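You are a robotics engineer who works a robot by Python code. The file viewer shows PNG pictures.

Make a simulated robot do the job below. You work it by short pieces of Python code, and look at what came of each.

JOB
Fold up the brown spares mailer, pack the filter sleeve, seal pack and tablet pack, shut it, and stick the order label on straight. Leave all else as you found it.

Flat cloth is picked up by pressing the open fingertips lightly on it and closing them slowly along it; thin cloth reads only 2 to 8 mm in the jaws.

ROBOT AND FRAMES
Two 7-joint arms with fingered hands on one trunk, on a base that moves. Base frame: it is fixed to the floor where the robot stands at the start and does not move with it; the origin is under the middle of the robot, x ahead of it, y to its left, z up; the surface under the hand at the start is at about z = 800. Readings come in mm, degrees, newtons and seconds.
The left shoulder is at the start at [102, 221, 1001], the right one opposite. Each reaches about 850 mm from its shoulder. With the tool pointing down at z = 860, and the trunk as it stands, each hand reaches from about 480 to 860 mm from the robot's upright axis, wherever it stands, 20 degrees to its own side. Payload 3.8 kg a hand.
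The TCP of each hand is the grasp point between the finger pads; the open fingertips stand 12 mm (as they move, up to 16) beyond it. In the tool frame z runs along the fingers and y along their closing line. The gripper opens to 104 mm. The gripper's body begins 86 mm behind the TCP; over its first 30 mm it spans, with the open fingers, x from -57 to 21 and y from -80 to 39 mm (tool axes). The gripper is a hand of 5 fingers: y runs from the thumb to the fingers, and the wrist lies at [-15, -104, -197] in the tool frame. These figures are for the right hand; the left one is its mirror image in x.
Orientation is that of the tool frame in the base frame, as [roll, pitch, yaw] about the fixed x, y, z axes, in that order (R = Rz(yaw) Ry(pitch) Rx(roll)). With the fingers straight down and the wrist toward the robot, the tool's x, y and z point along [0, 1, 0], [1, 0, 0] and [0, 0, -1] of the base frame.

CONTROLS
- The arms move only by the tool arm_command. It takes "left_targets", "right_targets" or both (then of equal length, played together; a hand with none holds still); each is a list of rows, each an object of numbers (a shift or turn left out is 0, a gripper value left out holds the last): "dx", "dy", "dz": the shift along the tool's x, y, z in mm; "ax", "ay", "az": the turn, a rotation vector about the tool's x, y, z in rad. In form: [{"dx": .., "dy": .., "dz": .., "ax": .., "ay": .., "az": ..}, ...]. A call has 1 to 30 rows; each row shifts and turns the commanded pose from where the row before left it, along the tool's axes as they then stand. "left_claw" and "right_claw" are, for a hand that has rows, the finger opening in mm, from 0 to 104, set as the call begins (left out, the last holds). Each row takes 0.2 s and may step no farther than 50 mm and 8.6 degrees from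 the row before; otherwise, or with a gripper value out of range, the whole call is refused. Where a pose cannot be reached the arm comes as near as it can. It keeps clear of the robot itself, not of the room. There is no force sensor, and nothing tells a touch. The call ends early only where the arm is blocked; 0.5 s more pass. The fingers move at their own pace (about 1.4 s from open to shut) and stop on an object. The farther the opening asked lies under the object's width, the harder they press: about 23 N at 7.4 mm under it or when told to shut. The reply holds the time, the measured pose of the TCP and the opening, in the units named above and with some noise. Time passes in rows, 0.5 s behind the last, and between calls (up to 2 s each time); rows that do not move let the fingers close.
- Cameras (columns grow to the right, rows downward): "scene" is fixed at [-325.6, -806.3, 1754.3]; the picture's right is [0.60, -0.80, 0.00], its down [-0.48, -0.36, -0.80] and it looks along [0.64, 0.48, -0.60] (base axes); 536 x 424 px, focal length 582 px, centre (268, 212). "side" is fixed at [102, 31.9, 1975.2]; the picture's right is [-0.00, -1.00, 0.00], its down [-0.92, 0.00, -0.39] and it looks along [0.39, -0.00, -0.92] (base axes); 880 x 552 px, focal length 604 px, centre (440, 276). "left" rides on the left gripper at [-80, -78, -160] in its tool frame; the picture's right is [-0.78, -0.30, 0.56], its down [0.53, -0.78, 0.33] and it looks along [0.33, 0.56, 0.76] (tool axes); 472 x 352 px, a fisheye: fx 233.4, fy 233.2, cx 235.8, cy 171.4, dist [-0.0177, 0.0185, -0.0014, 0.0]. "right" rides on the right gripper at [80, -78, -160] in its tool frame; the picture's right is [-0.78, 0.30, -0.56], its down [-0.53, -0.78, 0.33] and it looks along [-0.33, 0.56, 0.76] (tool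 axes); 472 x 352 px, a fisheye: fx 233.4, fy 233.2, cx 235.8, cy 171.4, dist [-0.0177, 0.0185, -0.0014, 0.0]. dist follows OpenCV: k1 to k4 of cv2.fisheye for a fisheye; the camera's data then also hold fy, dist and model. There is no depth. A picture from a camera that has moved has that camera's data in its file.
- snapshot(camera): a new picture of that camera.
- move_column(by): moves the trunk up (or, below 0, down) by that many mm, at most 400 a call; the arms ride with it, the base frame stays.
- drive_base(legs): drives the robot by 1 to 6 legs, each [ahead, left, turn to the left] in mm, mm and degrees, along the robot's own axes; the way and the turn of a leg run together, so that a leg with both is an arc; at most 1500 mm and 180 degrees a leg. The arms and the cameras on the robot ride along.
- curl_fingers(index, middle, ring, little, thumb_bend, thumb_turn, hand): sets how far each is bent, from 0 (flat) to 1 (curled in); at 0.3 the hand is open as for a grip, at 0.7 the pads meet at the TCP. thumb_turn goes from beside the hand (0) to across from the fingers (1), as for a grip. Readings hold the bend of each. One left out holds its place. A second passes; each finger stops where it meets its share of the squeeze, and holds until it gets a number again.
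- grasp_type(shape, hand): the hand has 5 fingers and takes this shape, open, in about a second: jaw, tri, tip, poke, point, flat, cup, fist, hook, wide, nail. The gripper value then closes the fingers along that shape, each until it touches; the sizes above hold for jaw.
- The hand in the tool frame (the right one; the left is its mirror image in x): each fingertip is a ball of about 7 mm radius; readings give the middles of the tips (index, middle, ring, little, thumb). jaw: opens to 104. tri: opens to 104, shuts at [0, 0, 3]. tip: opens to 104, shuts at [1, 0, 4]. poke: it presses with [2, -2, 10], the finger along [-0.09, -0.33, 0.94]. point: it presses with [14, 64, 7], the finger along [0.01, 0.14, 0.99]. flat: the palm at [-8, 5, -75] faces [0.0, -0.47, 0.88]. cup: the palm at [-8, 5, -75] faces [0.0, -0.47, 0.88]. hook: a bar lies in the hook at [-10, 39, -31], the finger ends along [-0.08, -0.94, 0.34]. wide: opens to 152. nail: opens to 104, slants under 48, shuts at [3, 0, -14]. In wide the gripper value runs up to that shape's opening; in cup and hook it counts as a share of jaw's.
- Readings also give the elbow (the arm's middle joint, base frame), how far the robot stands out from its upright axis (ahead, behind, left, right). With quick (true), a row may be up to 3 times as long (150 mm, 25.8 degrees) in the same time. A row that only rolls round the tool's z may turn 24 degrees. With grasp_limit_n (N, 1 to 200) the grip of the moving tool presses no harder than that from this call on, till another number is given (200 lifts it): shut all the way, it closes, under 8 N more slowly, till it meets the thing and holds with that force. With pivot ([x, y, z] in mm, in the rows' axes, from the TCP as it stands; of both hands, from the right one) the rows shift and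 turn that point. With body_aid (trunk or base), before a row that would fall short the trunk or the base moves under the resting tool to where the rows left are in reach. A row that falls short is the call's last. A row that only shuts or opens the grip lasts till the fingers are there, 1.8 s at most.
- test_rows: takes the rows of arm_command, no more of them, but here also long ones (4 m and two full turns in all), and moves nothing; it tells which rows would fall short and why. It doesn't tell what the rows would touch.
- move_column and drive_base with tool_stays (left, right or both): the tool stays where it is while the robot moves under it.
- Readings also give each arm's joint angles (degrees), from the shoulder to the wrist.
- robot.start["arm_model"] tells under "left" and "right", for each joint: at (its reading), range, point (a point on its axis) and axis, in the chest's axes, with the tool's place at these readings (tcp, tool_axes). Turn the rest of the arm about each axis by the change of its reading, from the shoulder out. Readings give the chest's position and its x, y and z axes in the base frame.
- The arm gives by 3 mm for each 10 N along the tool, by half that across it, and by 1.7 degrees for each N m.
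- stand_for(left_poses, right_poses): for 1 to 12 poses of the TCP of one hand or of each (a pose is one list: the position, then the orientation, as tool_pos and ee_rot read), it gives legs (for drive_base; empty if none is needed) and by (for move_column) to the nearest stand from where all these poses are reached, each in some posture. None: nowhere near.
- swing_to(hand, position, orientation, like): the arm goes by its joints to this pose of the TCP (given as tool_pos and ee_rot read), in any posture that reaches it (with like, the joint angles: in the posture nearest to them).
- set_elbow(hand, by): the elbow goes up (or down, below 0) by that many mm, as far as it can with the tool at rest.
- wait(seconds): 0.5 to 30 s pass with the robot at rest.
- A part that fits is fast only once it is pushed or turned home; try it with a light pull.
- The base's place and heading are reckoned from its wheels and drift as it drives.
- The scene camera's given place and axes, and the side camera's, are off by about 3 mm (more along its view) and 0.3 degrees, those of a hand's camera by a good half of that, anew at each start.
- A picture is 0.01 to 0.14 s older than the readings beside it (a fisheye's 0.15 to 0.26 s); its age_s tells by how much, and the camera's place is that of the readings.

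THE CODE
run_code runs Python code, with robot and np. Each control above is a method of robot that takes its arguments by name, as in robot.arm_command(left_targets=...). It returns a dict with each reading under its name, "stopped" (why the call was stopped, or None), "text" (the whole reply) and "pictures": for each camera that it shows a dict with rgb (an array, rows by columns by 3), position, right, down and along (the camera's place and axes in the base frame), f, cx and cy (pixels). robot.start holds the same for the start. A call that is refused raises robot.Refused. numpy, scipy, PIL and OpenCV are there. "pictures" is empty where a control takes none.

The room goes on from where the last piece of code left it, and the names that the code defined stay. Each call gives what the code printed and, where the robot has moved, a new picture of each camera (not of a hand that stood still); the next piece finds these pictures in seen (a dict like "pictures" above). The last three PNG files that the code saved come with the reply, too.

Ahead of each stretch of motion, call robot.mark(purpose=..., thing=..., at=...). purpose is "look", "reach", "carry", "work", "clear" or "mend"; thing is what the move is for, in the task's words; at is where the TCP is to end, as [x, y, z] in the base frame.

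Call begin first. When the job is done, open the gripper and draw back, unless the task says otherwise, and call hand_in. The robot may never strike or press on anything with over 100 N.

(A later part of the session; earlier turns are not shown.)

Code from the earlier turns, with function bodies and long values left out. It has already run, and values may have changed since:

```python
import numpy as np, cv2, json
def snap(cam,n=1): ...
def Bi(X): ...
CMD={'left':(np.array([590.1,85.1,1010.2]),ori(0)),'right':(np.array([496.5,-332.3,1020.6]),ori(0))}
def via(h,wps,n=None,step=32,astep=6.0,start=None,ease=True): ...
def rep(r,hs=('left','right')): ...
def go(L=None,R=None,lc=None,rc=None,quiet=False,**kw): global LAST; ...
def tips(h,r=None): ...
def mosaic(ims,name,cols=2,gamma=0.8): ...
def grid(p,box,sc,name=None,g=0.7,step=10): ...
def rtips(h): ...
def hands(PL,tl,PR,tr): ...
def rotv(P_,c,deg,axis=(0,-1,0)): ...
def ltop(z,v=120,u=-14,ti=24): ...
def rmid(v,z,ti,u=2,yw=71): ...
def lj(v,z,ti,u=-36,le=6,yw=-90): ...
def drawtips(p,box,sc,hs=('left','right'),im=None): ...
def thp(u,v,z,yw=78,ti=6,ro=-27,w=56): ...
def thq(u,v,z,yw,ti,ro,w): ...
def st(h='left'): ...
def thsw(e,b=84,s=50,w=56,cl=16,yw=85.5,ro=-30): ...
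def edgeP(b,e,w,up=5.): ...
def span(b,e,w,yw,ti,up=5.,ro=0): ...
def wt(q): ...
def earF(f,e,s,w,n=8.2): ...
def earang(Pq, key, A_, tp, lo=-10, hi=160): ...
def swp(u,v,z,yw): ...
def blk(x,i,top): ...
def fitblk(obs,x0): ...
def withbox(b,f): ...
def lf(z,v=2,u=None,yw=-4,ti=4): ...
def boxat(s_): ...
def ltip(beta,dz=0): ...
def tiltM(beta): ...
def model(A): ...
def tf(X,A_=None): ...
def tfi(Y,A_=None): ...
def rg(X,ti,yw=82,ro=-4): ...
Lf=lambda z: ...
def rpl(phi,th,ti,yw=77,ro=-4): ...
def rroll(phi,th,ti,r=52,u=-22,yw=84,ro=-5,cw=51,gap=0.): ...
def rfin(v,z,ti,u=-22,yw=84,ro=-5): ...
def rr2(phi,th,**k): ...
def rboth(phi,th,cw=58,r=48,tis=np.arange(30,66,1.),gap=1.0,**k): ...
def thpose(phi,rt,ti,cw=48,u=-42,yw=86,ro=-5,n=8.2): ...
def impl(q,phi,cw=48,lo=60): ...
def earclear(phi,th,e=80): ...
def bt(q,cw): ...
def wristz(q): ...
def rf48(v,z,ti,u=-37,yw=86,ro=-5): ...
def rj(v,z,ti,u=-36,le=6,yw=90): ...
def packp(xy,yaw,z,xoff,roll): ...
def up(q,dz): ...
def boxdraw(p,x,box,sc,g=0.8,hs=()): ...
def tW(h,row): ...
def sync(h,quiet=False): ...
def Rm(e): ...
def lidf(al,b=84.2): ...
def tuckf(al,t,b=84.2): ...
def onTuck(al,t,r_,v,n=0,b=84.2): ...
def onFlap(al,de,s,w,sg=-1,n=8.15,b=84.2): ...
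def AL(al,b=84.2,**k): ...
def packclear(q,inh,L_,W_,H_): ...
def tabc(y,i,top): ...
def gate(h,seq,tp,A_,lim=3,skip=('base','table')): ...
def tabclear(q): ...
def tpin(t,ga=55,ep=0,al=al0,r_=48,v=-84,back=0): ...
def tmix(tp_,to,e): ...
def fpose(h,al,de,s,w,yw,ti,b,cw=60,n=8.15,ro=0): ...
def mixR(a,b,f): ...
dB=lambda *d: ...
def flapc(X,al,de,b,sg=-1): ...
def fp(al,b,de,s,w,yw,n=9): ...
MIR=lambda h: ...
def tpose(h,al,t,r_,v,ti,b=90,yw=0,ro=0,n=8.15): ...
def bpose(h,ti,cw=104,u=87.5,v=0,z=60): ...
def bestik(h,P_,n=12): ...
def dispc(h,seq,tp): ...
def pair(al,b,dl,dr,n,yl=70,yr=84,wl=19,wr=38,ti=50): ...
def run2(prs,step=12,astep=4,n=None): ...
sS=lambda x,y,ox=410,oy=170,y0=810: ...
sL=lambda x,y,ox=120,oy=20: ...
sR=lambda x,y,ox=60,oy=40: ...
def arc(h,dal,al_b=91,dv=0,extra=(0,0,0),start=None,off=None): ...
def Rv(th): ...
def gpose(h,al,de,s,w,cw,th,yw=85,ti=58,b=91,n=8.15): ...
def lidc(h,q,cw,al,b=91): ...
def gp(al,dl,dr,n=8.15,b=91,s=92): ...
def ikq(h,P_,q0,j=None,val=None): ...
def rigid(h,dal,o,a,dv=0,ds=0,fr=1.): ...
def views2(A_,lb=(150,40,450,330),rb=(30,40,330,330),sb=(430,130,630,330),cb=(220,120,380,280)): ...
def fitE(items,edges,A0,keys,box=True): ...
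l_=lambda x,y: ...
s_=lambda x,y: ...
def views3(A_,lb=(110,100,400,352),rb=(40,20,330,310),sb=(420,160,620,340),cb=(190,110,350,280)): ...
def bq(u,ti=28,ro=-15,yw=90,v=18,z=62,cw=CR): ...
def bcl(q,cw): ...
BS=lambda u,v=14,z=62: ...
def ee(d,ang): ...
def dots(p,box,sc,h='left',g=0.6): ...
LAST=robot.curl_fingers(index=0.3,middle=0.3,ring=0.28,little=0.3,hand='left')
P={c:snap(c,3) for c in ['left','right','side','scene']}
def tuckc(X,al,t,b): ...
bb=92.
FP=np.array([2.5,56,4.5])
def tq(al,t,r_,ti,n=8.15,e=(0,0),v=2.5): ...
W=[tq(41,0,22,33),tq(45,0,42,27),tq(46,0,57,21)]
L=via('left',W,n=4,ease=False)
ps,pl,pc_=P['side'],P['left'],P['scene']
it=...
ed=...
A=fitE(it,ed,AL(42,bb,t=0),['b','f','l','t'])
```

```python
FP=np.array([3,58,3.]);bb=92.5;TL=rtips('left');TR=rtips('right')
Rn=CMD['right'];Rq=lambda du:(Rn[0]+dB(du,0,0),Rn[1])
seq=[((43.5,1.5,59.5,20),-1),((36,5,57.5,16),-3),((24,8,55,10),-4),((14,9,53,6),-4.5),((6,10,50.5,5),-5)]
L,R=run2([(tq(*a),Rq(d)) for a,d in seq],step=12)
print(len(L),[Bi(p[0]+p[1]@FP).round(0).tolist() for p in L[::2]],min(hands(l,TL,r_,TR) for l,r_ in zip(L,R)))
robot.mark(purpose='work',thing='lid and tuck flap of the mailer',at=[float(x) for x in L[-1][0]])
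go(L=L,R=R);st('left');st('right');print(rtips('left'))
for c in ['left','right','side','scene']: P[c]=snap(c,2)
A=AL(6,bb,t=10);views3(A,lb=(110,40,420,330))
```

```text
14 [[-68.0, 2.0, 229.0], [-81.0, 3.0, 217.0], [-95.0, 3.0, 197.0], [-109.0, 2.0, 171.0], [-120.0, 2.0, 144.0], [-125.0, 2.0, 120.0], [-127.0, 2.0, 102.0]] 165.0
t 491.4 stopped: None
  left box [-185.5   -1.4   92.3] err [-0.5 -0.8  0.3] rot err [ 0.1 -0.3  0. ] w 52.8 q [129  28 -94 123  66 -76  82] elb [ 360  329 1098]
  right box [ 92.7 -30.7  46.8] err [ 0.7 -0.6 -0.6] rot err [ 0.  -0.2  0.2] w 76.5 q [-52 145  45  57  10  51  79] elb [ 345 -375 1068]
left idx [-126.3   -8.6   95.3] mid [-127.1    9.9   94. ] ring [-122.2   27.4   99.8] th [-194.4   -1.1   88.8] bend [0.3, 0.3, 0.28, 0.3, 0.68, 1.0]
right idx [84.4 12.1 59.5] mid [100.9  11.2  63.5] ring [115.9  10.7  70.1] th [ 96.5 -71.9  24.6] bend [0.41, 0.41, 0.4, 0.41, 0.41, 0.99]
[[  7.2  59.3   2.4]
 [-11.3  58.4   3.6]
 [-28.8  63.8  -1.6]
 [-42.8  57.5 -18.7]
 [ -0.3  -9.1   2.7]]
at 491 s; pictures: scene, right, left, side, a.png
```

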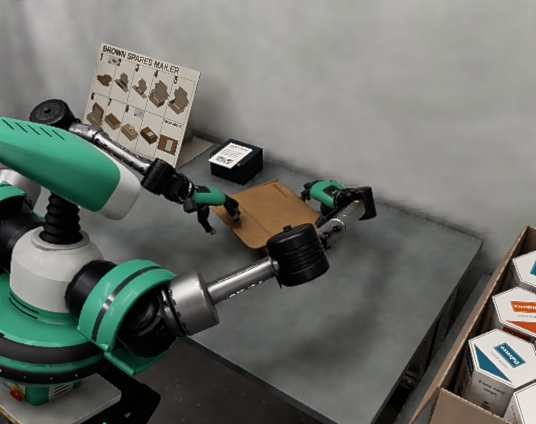

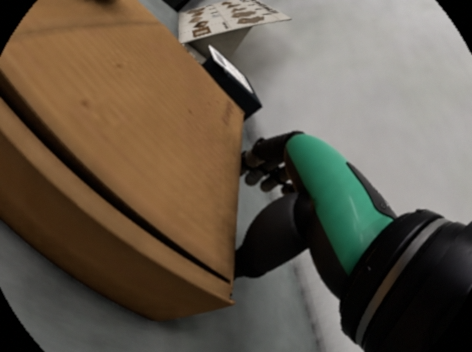

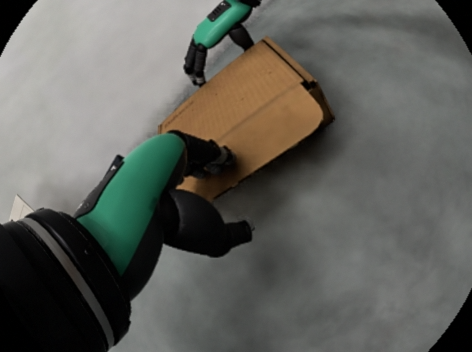

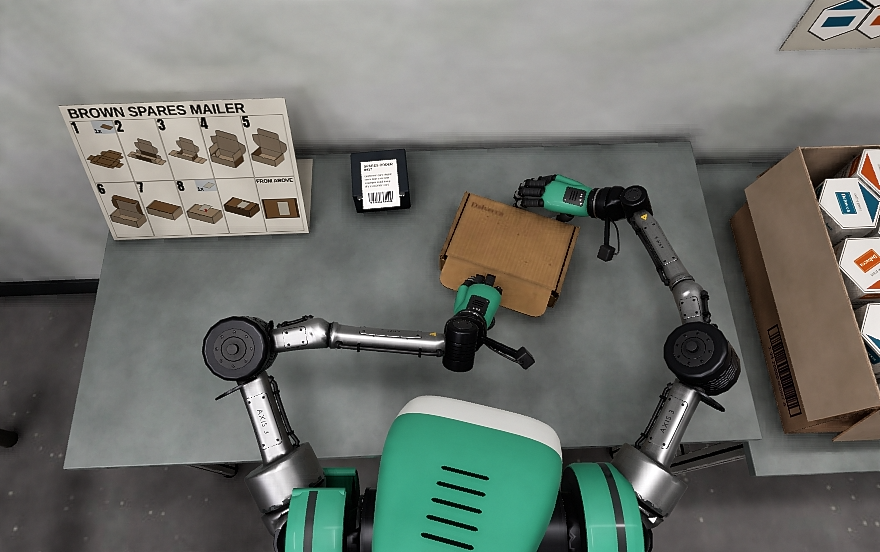

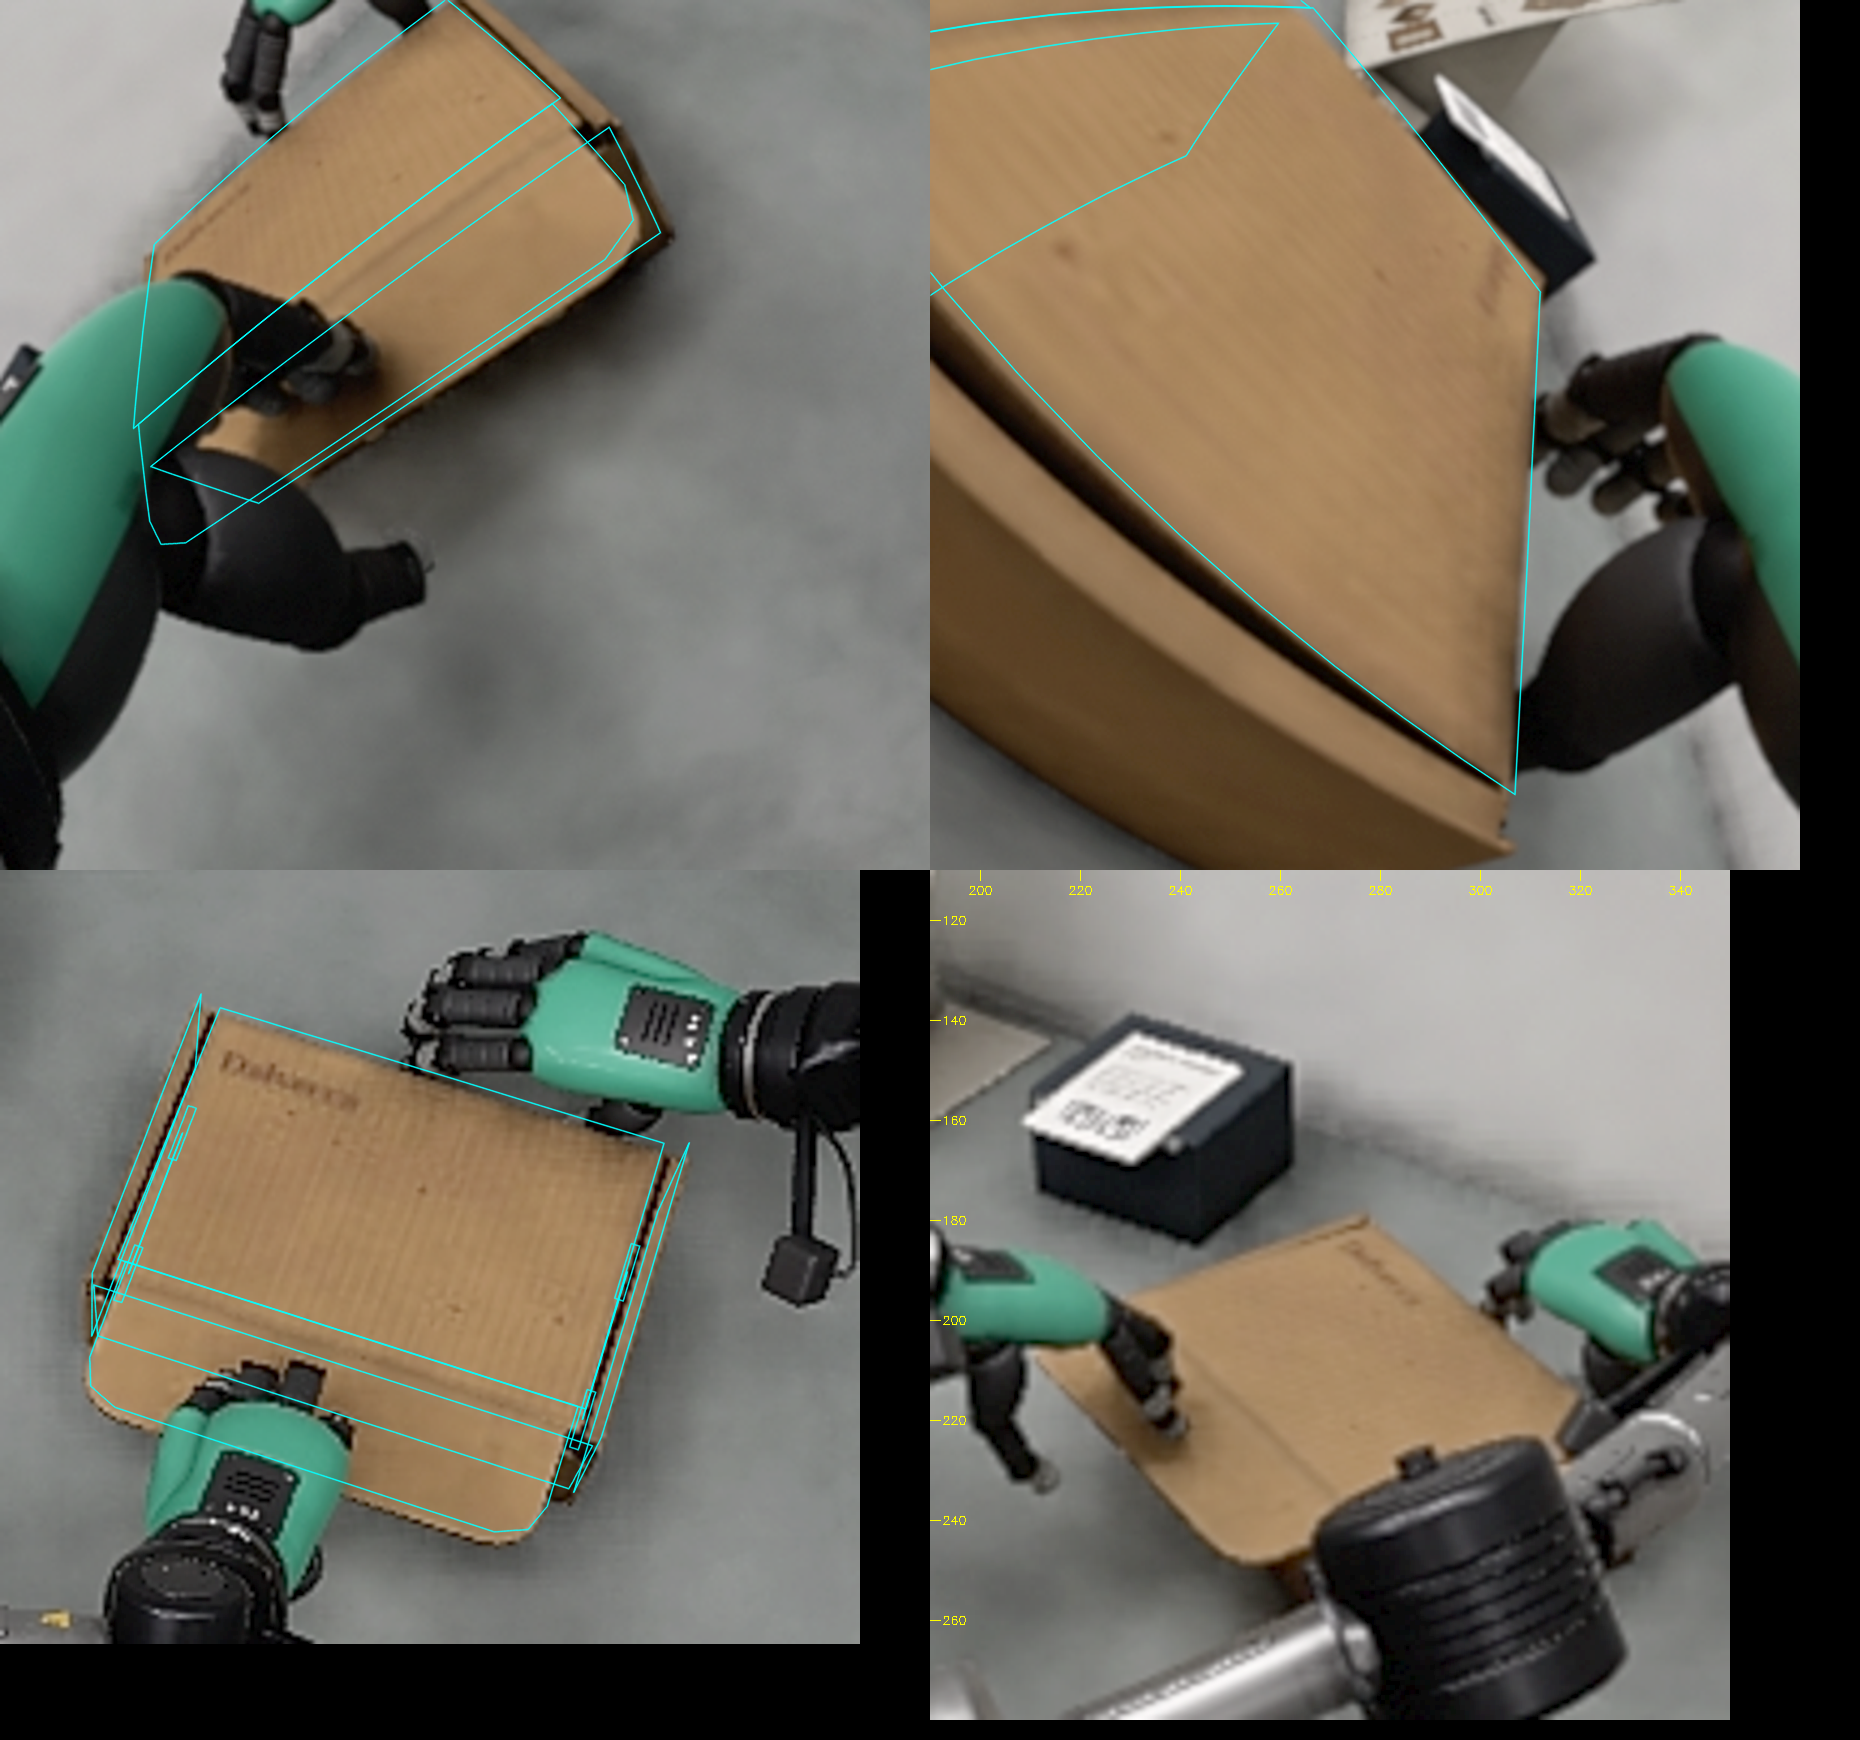

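```python
for c in ['left','right','side','scene']: P[c]=snap(c,3)
mosaic([grid(P['side'],(430,185,600,325),5.5,step=10),grid(P['left'],(150,30,350,220),4.3,step=10),grid(P['scene'],(205,165,335,265),6.7,step=10),grid(P['right'],(0,0,300,330),2.6,step=20)],'a.png',gamma=1.0)
```

```text
at 491 s; pictures: a.png
```

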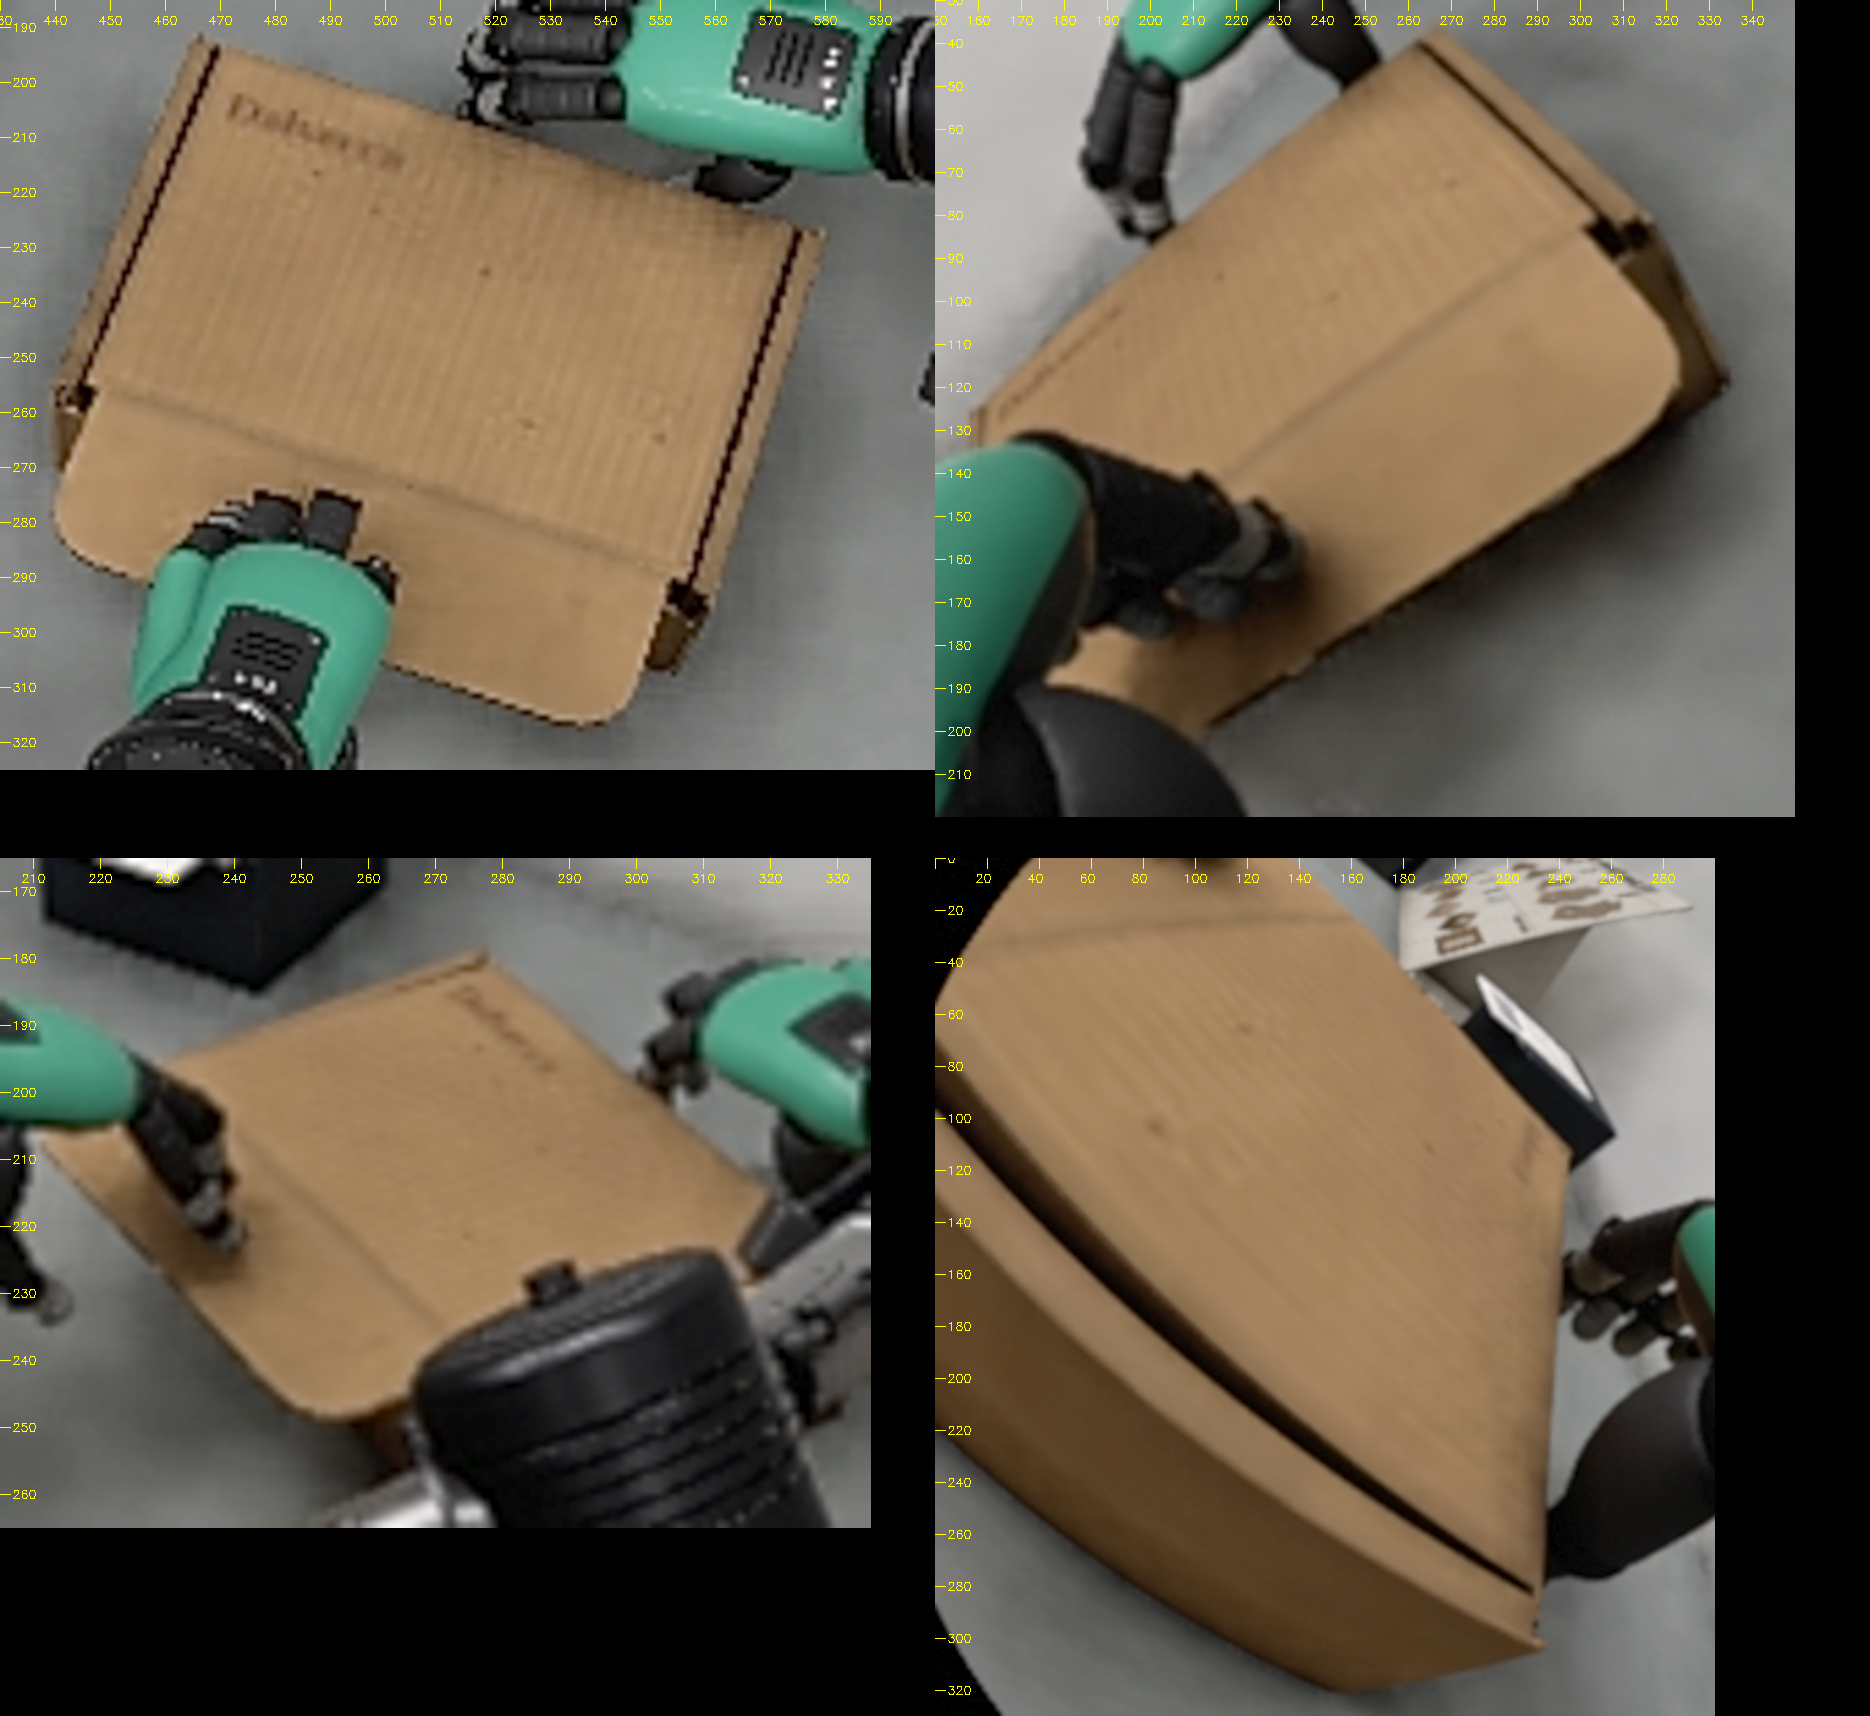

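```python
ps,pl,pc_,pr=P['side'],P['left'],P['scene'],P['right']
it=[((ps,552,307),'f',0),((ps,557.5,295),'f',1),((ps,440.3,257.5),'f',2),((ps,554.5,290.3),'l',1),((ps,445.8,253.6),'l',2),((ps,574,226.5),'l',0),((ps,469.5,193.2),'l',3),((pl,334,117.5),'f',0),((pl,316,84),'f',1),((pl,302.5,83),'l',1),((pl,261,39),'l',0),((pr,229,279),'l',0),((pr,243,115),'l',3)]
ed=[((ps,510,308.8),'t',3,4),((ps,528,315),'t',3,4),((ps,452,289),'t',3,4),((pl,280,155.3),'t',3,4),((pl,240,181.7),'t',3,4),((pl,300,142.3),'t',3,4),((pc_,230,229.3),'t',3,4),((pc_,240,239.7),'t',3,4),((pr,100,27),'l',1,2),((pr,40,33.5),'l',1,2),((pl,260,110),'l',1,2),((pc_,258,224.5),'l',1,2)]
A=fitE(it,ed,AL(3,bb,t=1),['b','f','l','t'])
views3(A,lb=(110,10,380,280))
st('left');st('right')
al=180-A['b']-A['l']
print([tuckc(x,al,A['t'],A['b']) for x in tips('left')[:3]],model(A)['f'].round(1),model(A)['l'].round(1))
```

```text
[ 643.2 -112.5  800. ] -20.0 {'b': 91.9, 'f': 86.9, 'l': 85.1, 't': 1.4} alpha 3.0 res [-0.9 -0.3 -0.6  0.7  0.8  0.  -0.1 -0.6  0.5  0.6 -0.1 -0.5  1.3  0.5 -1.6  3.2 -1.4  0.3 -0.2 -2.6 -0.7  1.4 -2.3  2.6 -2.1 -0.2 -0.4 -0.2 -0.9 -0.2 -0.2  0.2  1.3  1.4 -0.8  1.3 -0.3  1.5]
left idx [-120.2   -9.2   95.3] mid [-121.1    9.3   94. ] ring [-116.4   26.8   99.8] th [-188.4   -2.2   88.8] bend [0.3, 0.3, 0.28, 0.3, 0.68, 1.0]
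right idx [90.3 12.9 59.5] mid [106.8  12.2  63.5] ring [121.9  11.7  70.1] th [103.  -71.   24.6] bend [0.41, 0.41, 0.4, 0.41, 0.41, 0.99]
[array([44.4, 12.6]), array([45.2, 11.3]), array([40.6, 17.2])] [[ -79.  -120.3    0. ]
 [ -83.  -120.3   73.2]
 [ -83.   120.3   73.2]
 [ -79.   120.3    0. ]] [[  76.6 -111.7   73.5]
 [ -76.2 -111.7   81.5]
 [ -76.2  111.7   81.5]
 [  76.6  111.7   73.5]]
at 491 s; pictures: a.png
```

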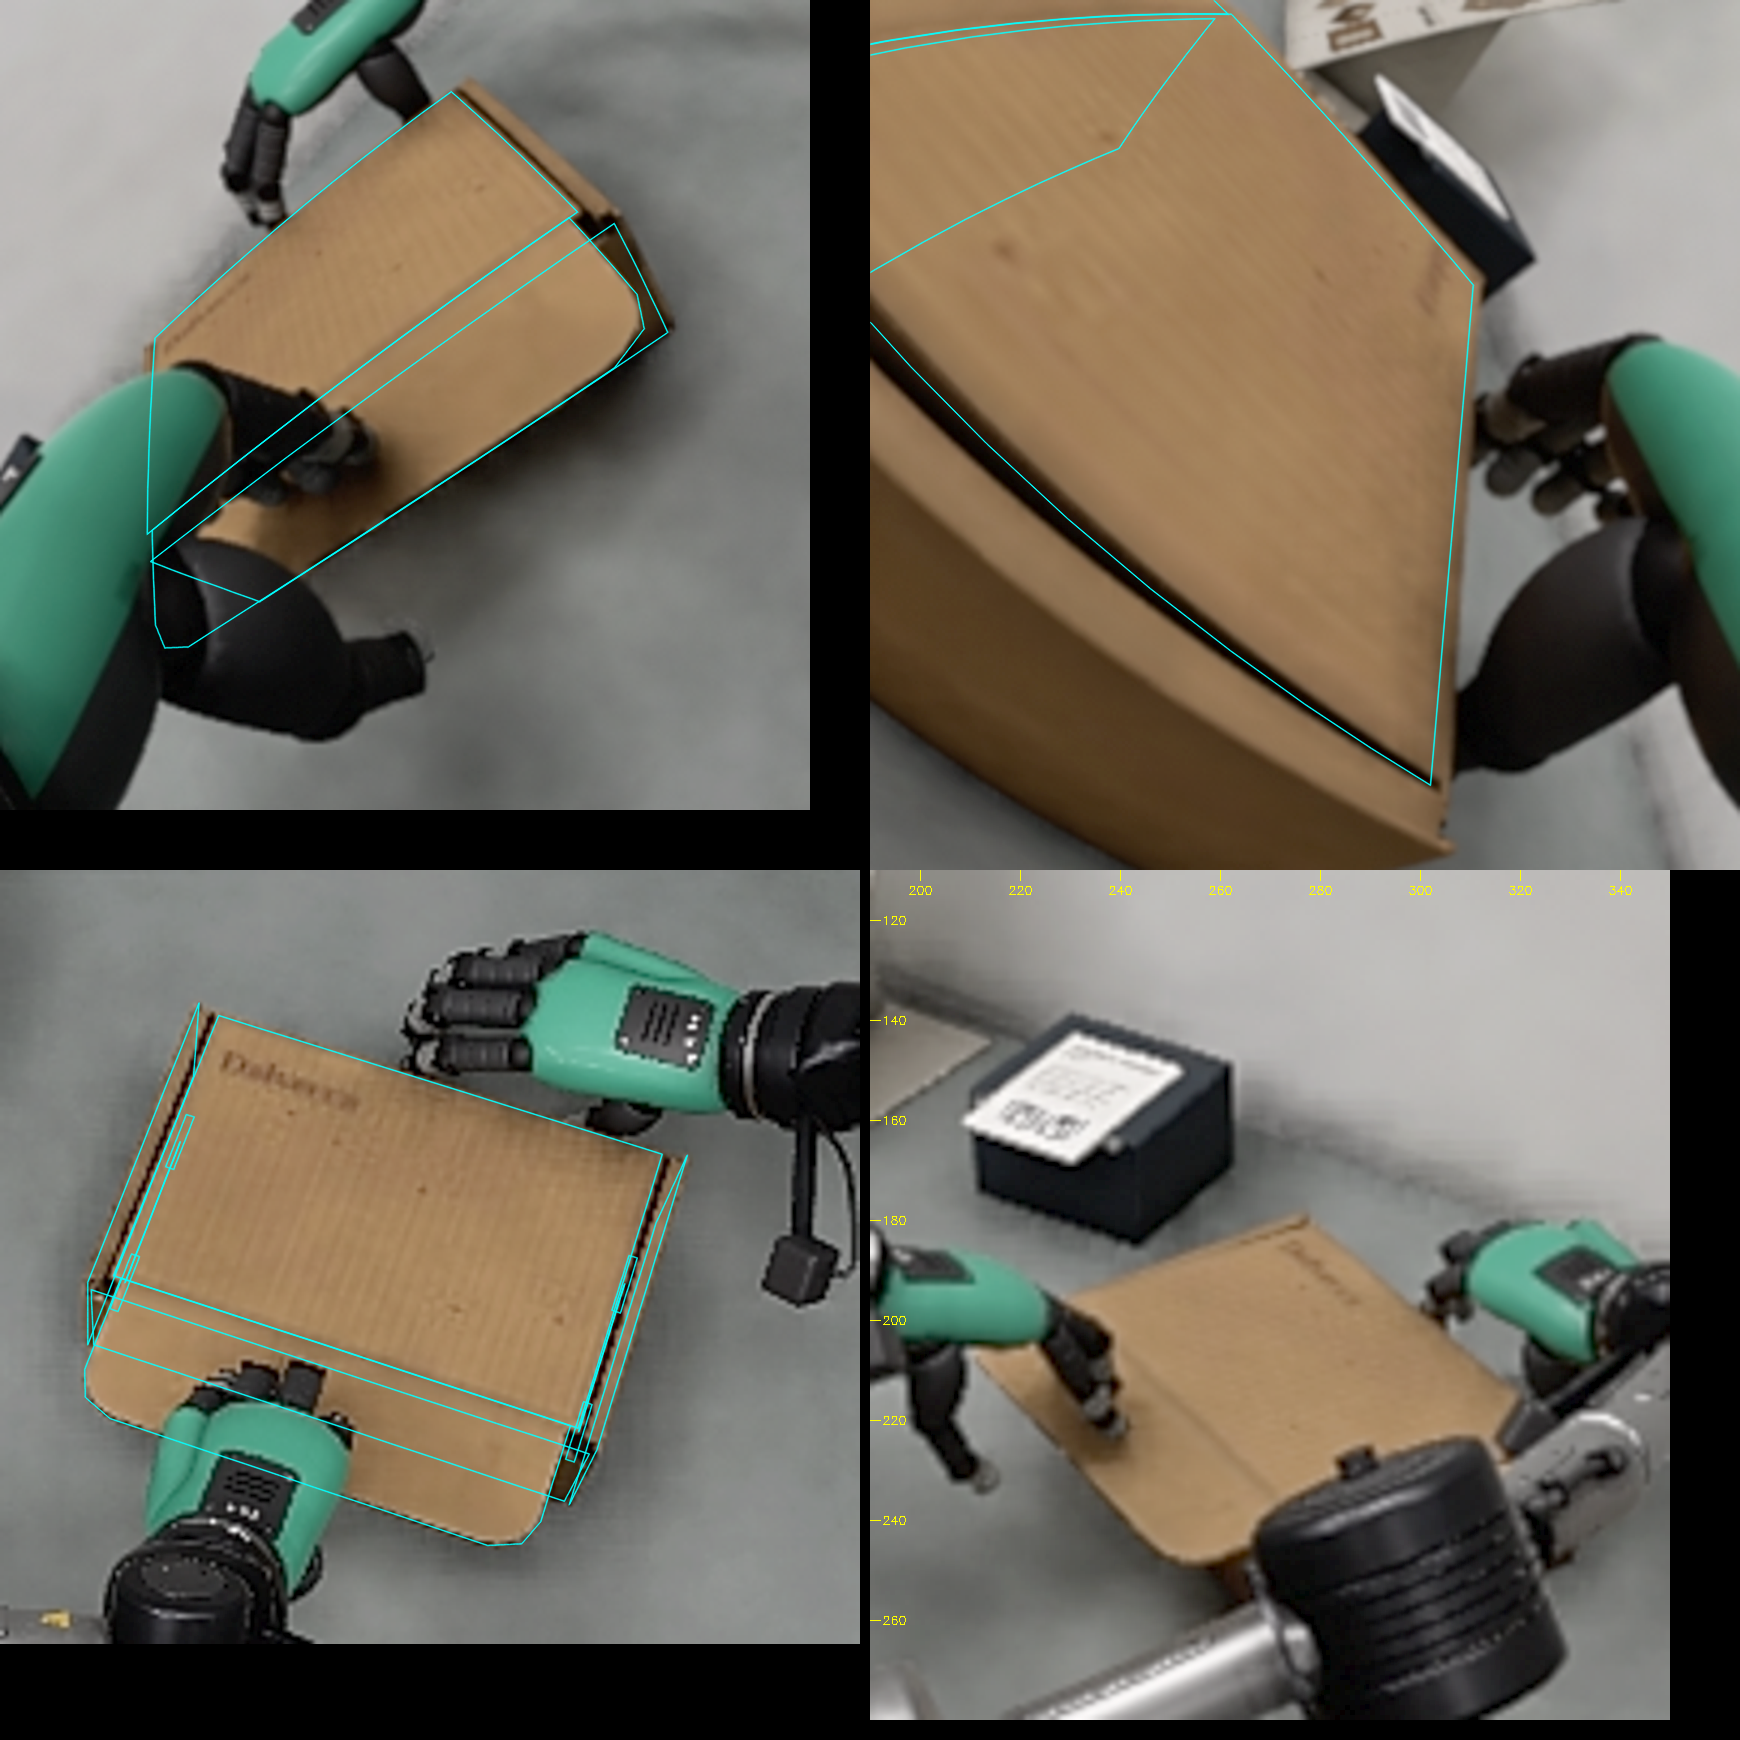

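```python
bb=92.;NN=10.5
def tp(al,t,r_,ti,e=(0,0),v=0.): return tq(al,t,r_,ti,NN,e,v)
print(Bi(CMD['left'][0]+CMD['left'][1]@FP))
W=[tp(1,6,44,5,ee(2,70)),tp(1,14,43,5,ee(4,60)),tp(1.6,25,41.5,6,ee(5.5,50)),tp(2.5,36,40.5,8,ee(7,40))]
L=via('left',W,n=12,ease=False)
print([Bi(p[0]+p[1]@FP).round(0).tolist() for p in L])
robot.mark(purpose='work',thing='tuck flap of the mailer',at=[float(x) for x in L[-1][0]])
go(L=L);rep(LAST,['right']);st('left');st('right');print(rtips('left'))
for c in ['left','right','side','scene']: P[c]=snap(c,2)
A=AL(2.5,bb,t=36);views3(A,lb=(110,10,380,280))
```

```text
[-121.3    1.9   94. ]
[[-121.0, 1.0, 91.0], [-121.0, 1.0, 87.0], [-121.0, 0.0, 84.0], [-121.0, -0.0, 81.0], [-120.0, -0.0, 77.0], [-119.0, -0.0, 74.0], [-118.0, 0.0, 71.0], [-116.0, 0.0, 69.0], [-115.0, 0.0, 66.0], [-114.0, 0.0, 65.0], [-112.0, -0.0, 63.0], [-111.0, -0.0, 62.0]]
t 494.5 stopped: None
  left box [-170.1   -3.6   60.2] err [-1.7  0.   3.3] rot err [-0.2 -0.8 -0.1] w 50.5 q [127  27 -98 124  57 -73  86] elb [ 362  328 1085]
t 494.5 stopped: None
  right box [ 99.6 -30.3  49. ] err [ 1.2 -1.3  1.6] rot err [ 0.2  0.1 -0.2] w 76.4 q [-51 145  45  58  10  52  80] elb [ 345 -375 1068]
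left idx [-113.3   -9.9   65.5] mid [-113.8    7.3   66.9] ring [-107.2   25.1   71.6] th [-178.7   -3.2   56.1] bend [0.33, 0.32, 0.28, 0.3, 0.68, 1.0]
right idx [92.4 12.7 62.5] mid [107.9  11.6  65.8] ring [123.   11.   72.3] th [103.5 -71.   27. ] bend [0.41, 0.41, 0.4, 0.41, 0.41, 0.99]
[[  6.2  56.9   3.4]
 [-11.   56.6   2. ]
 [-28.8  63.8  -1.6]
 [-42.8  57.5 -18.7]
 [ -0.3  -9.1   2.7]]
at 494 s; pictures: scene, left, side, a.png
```

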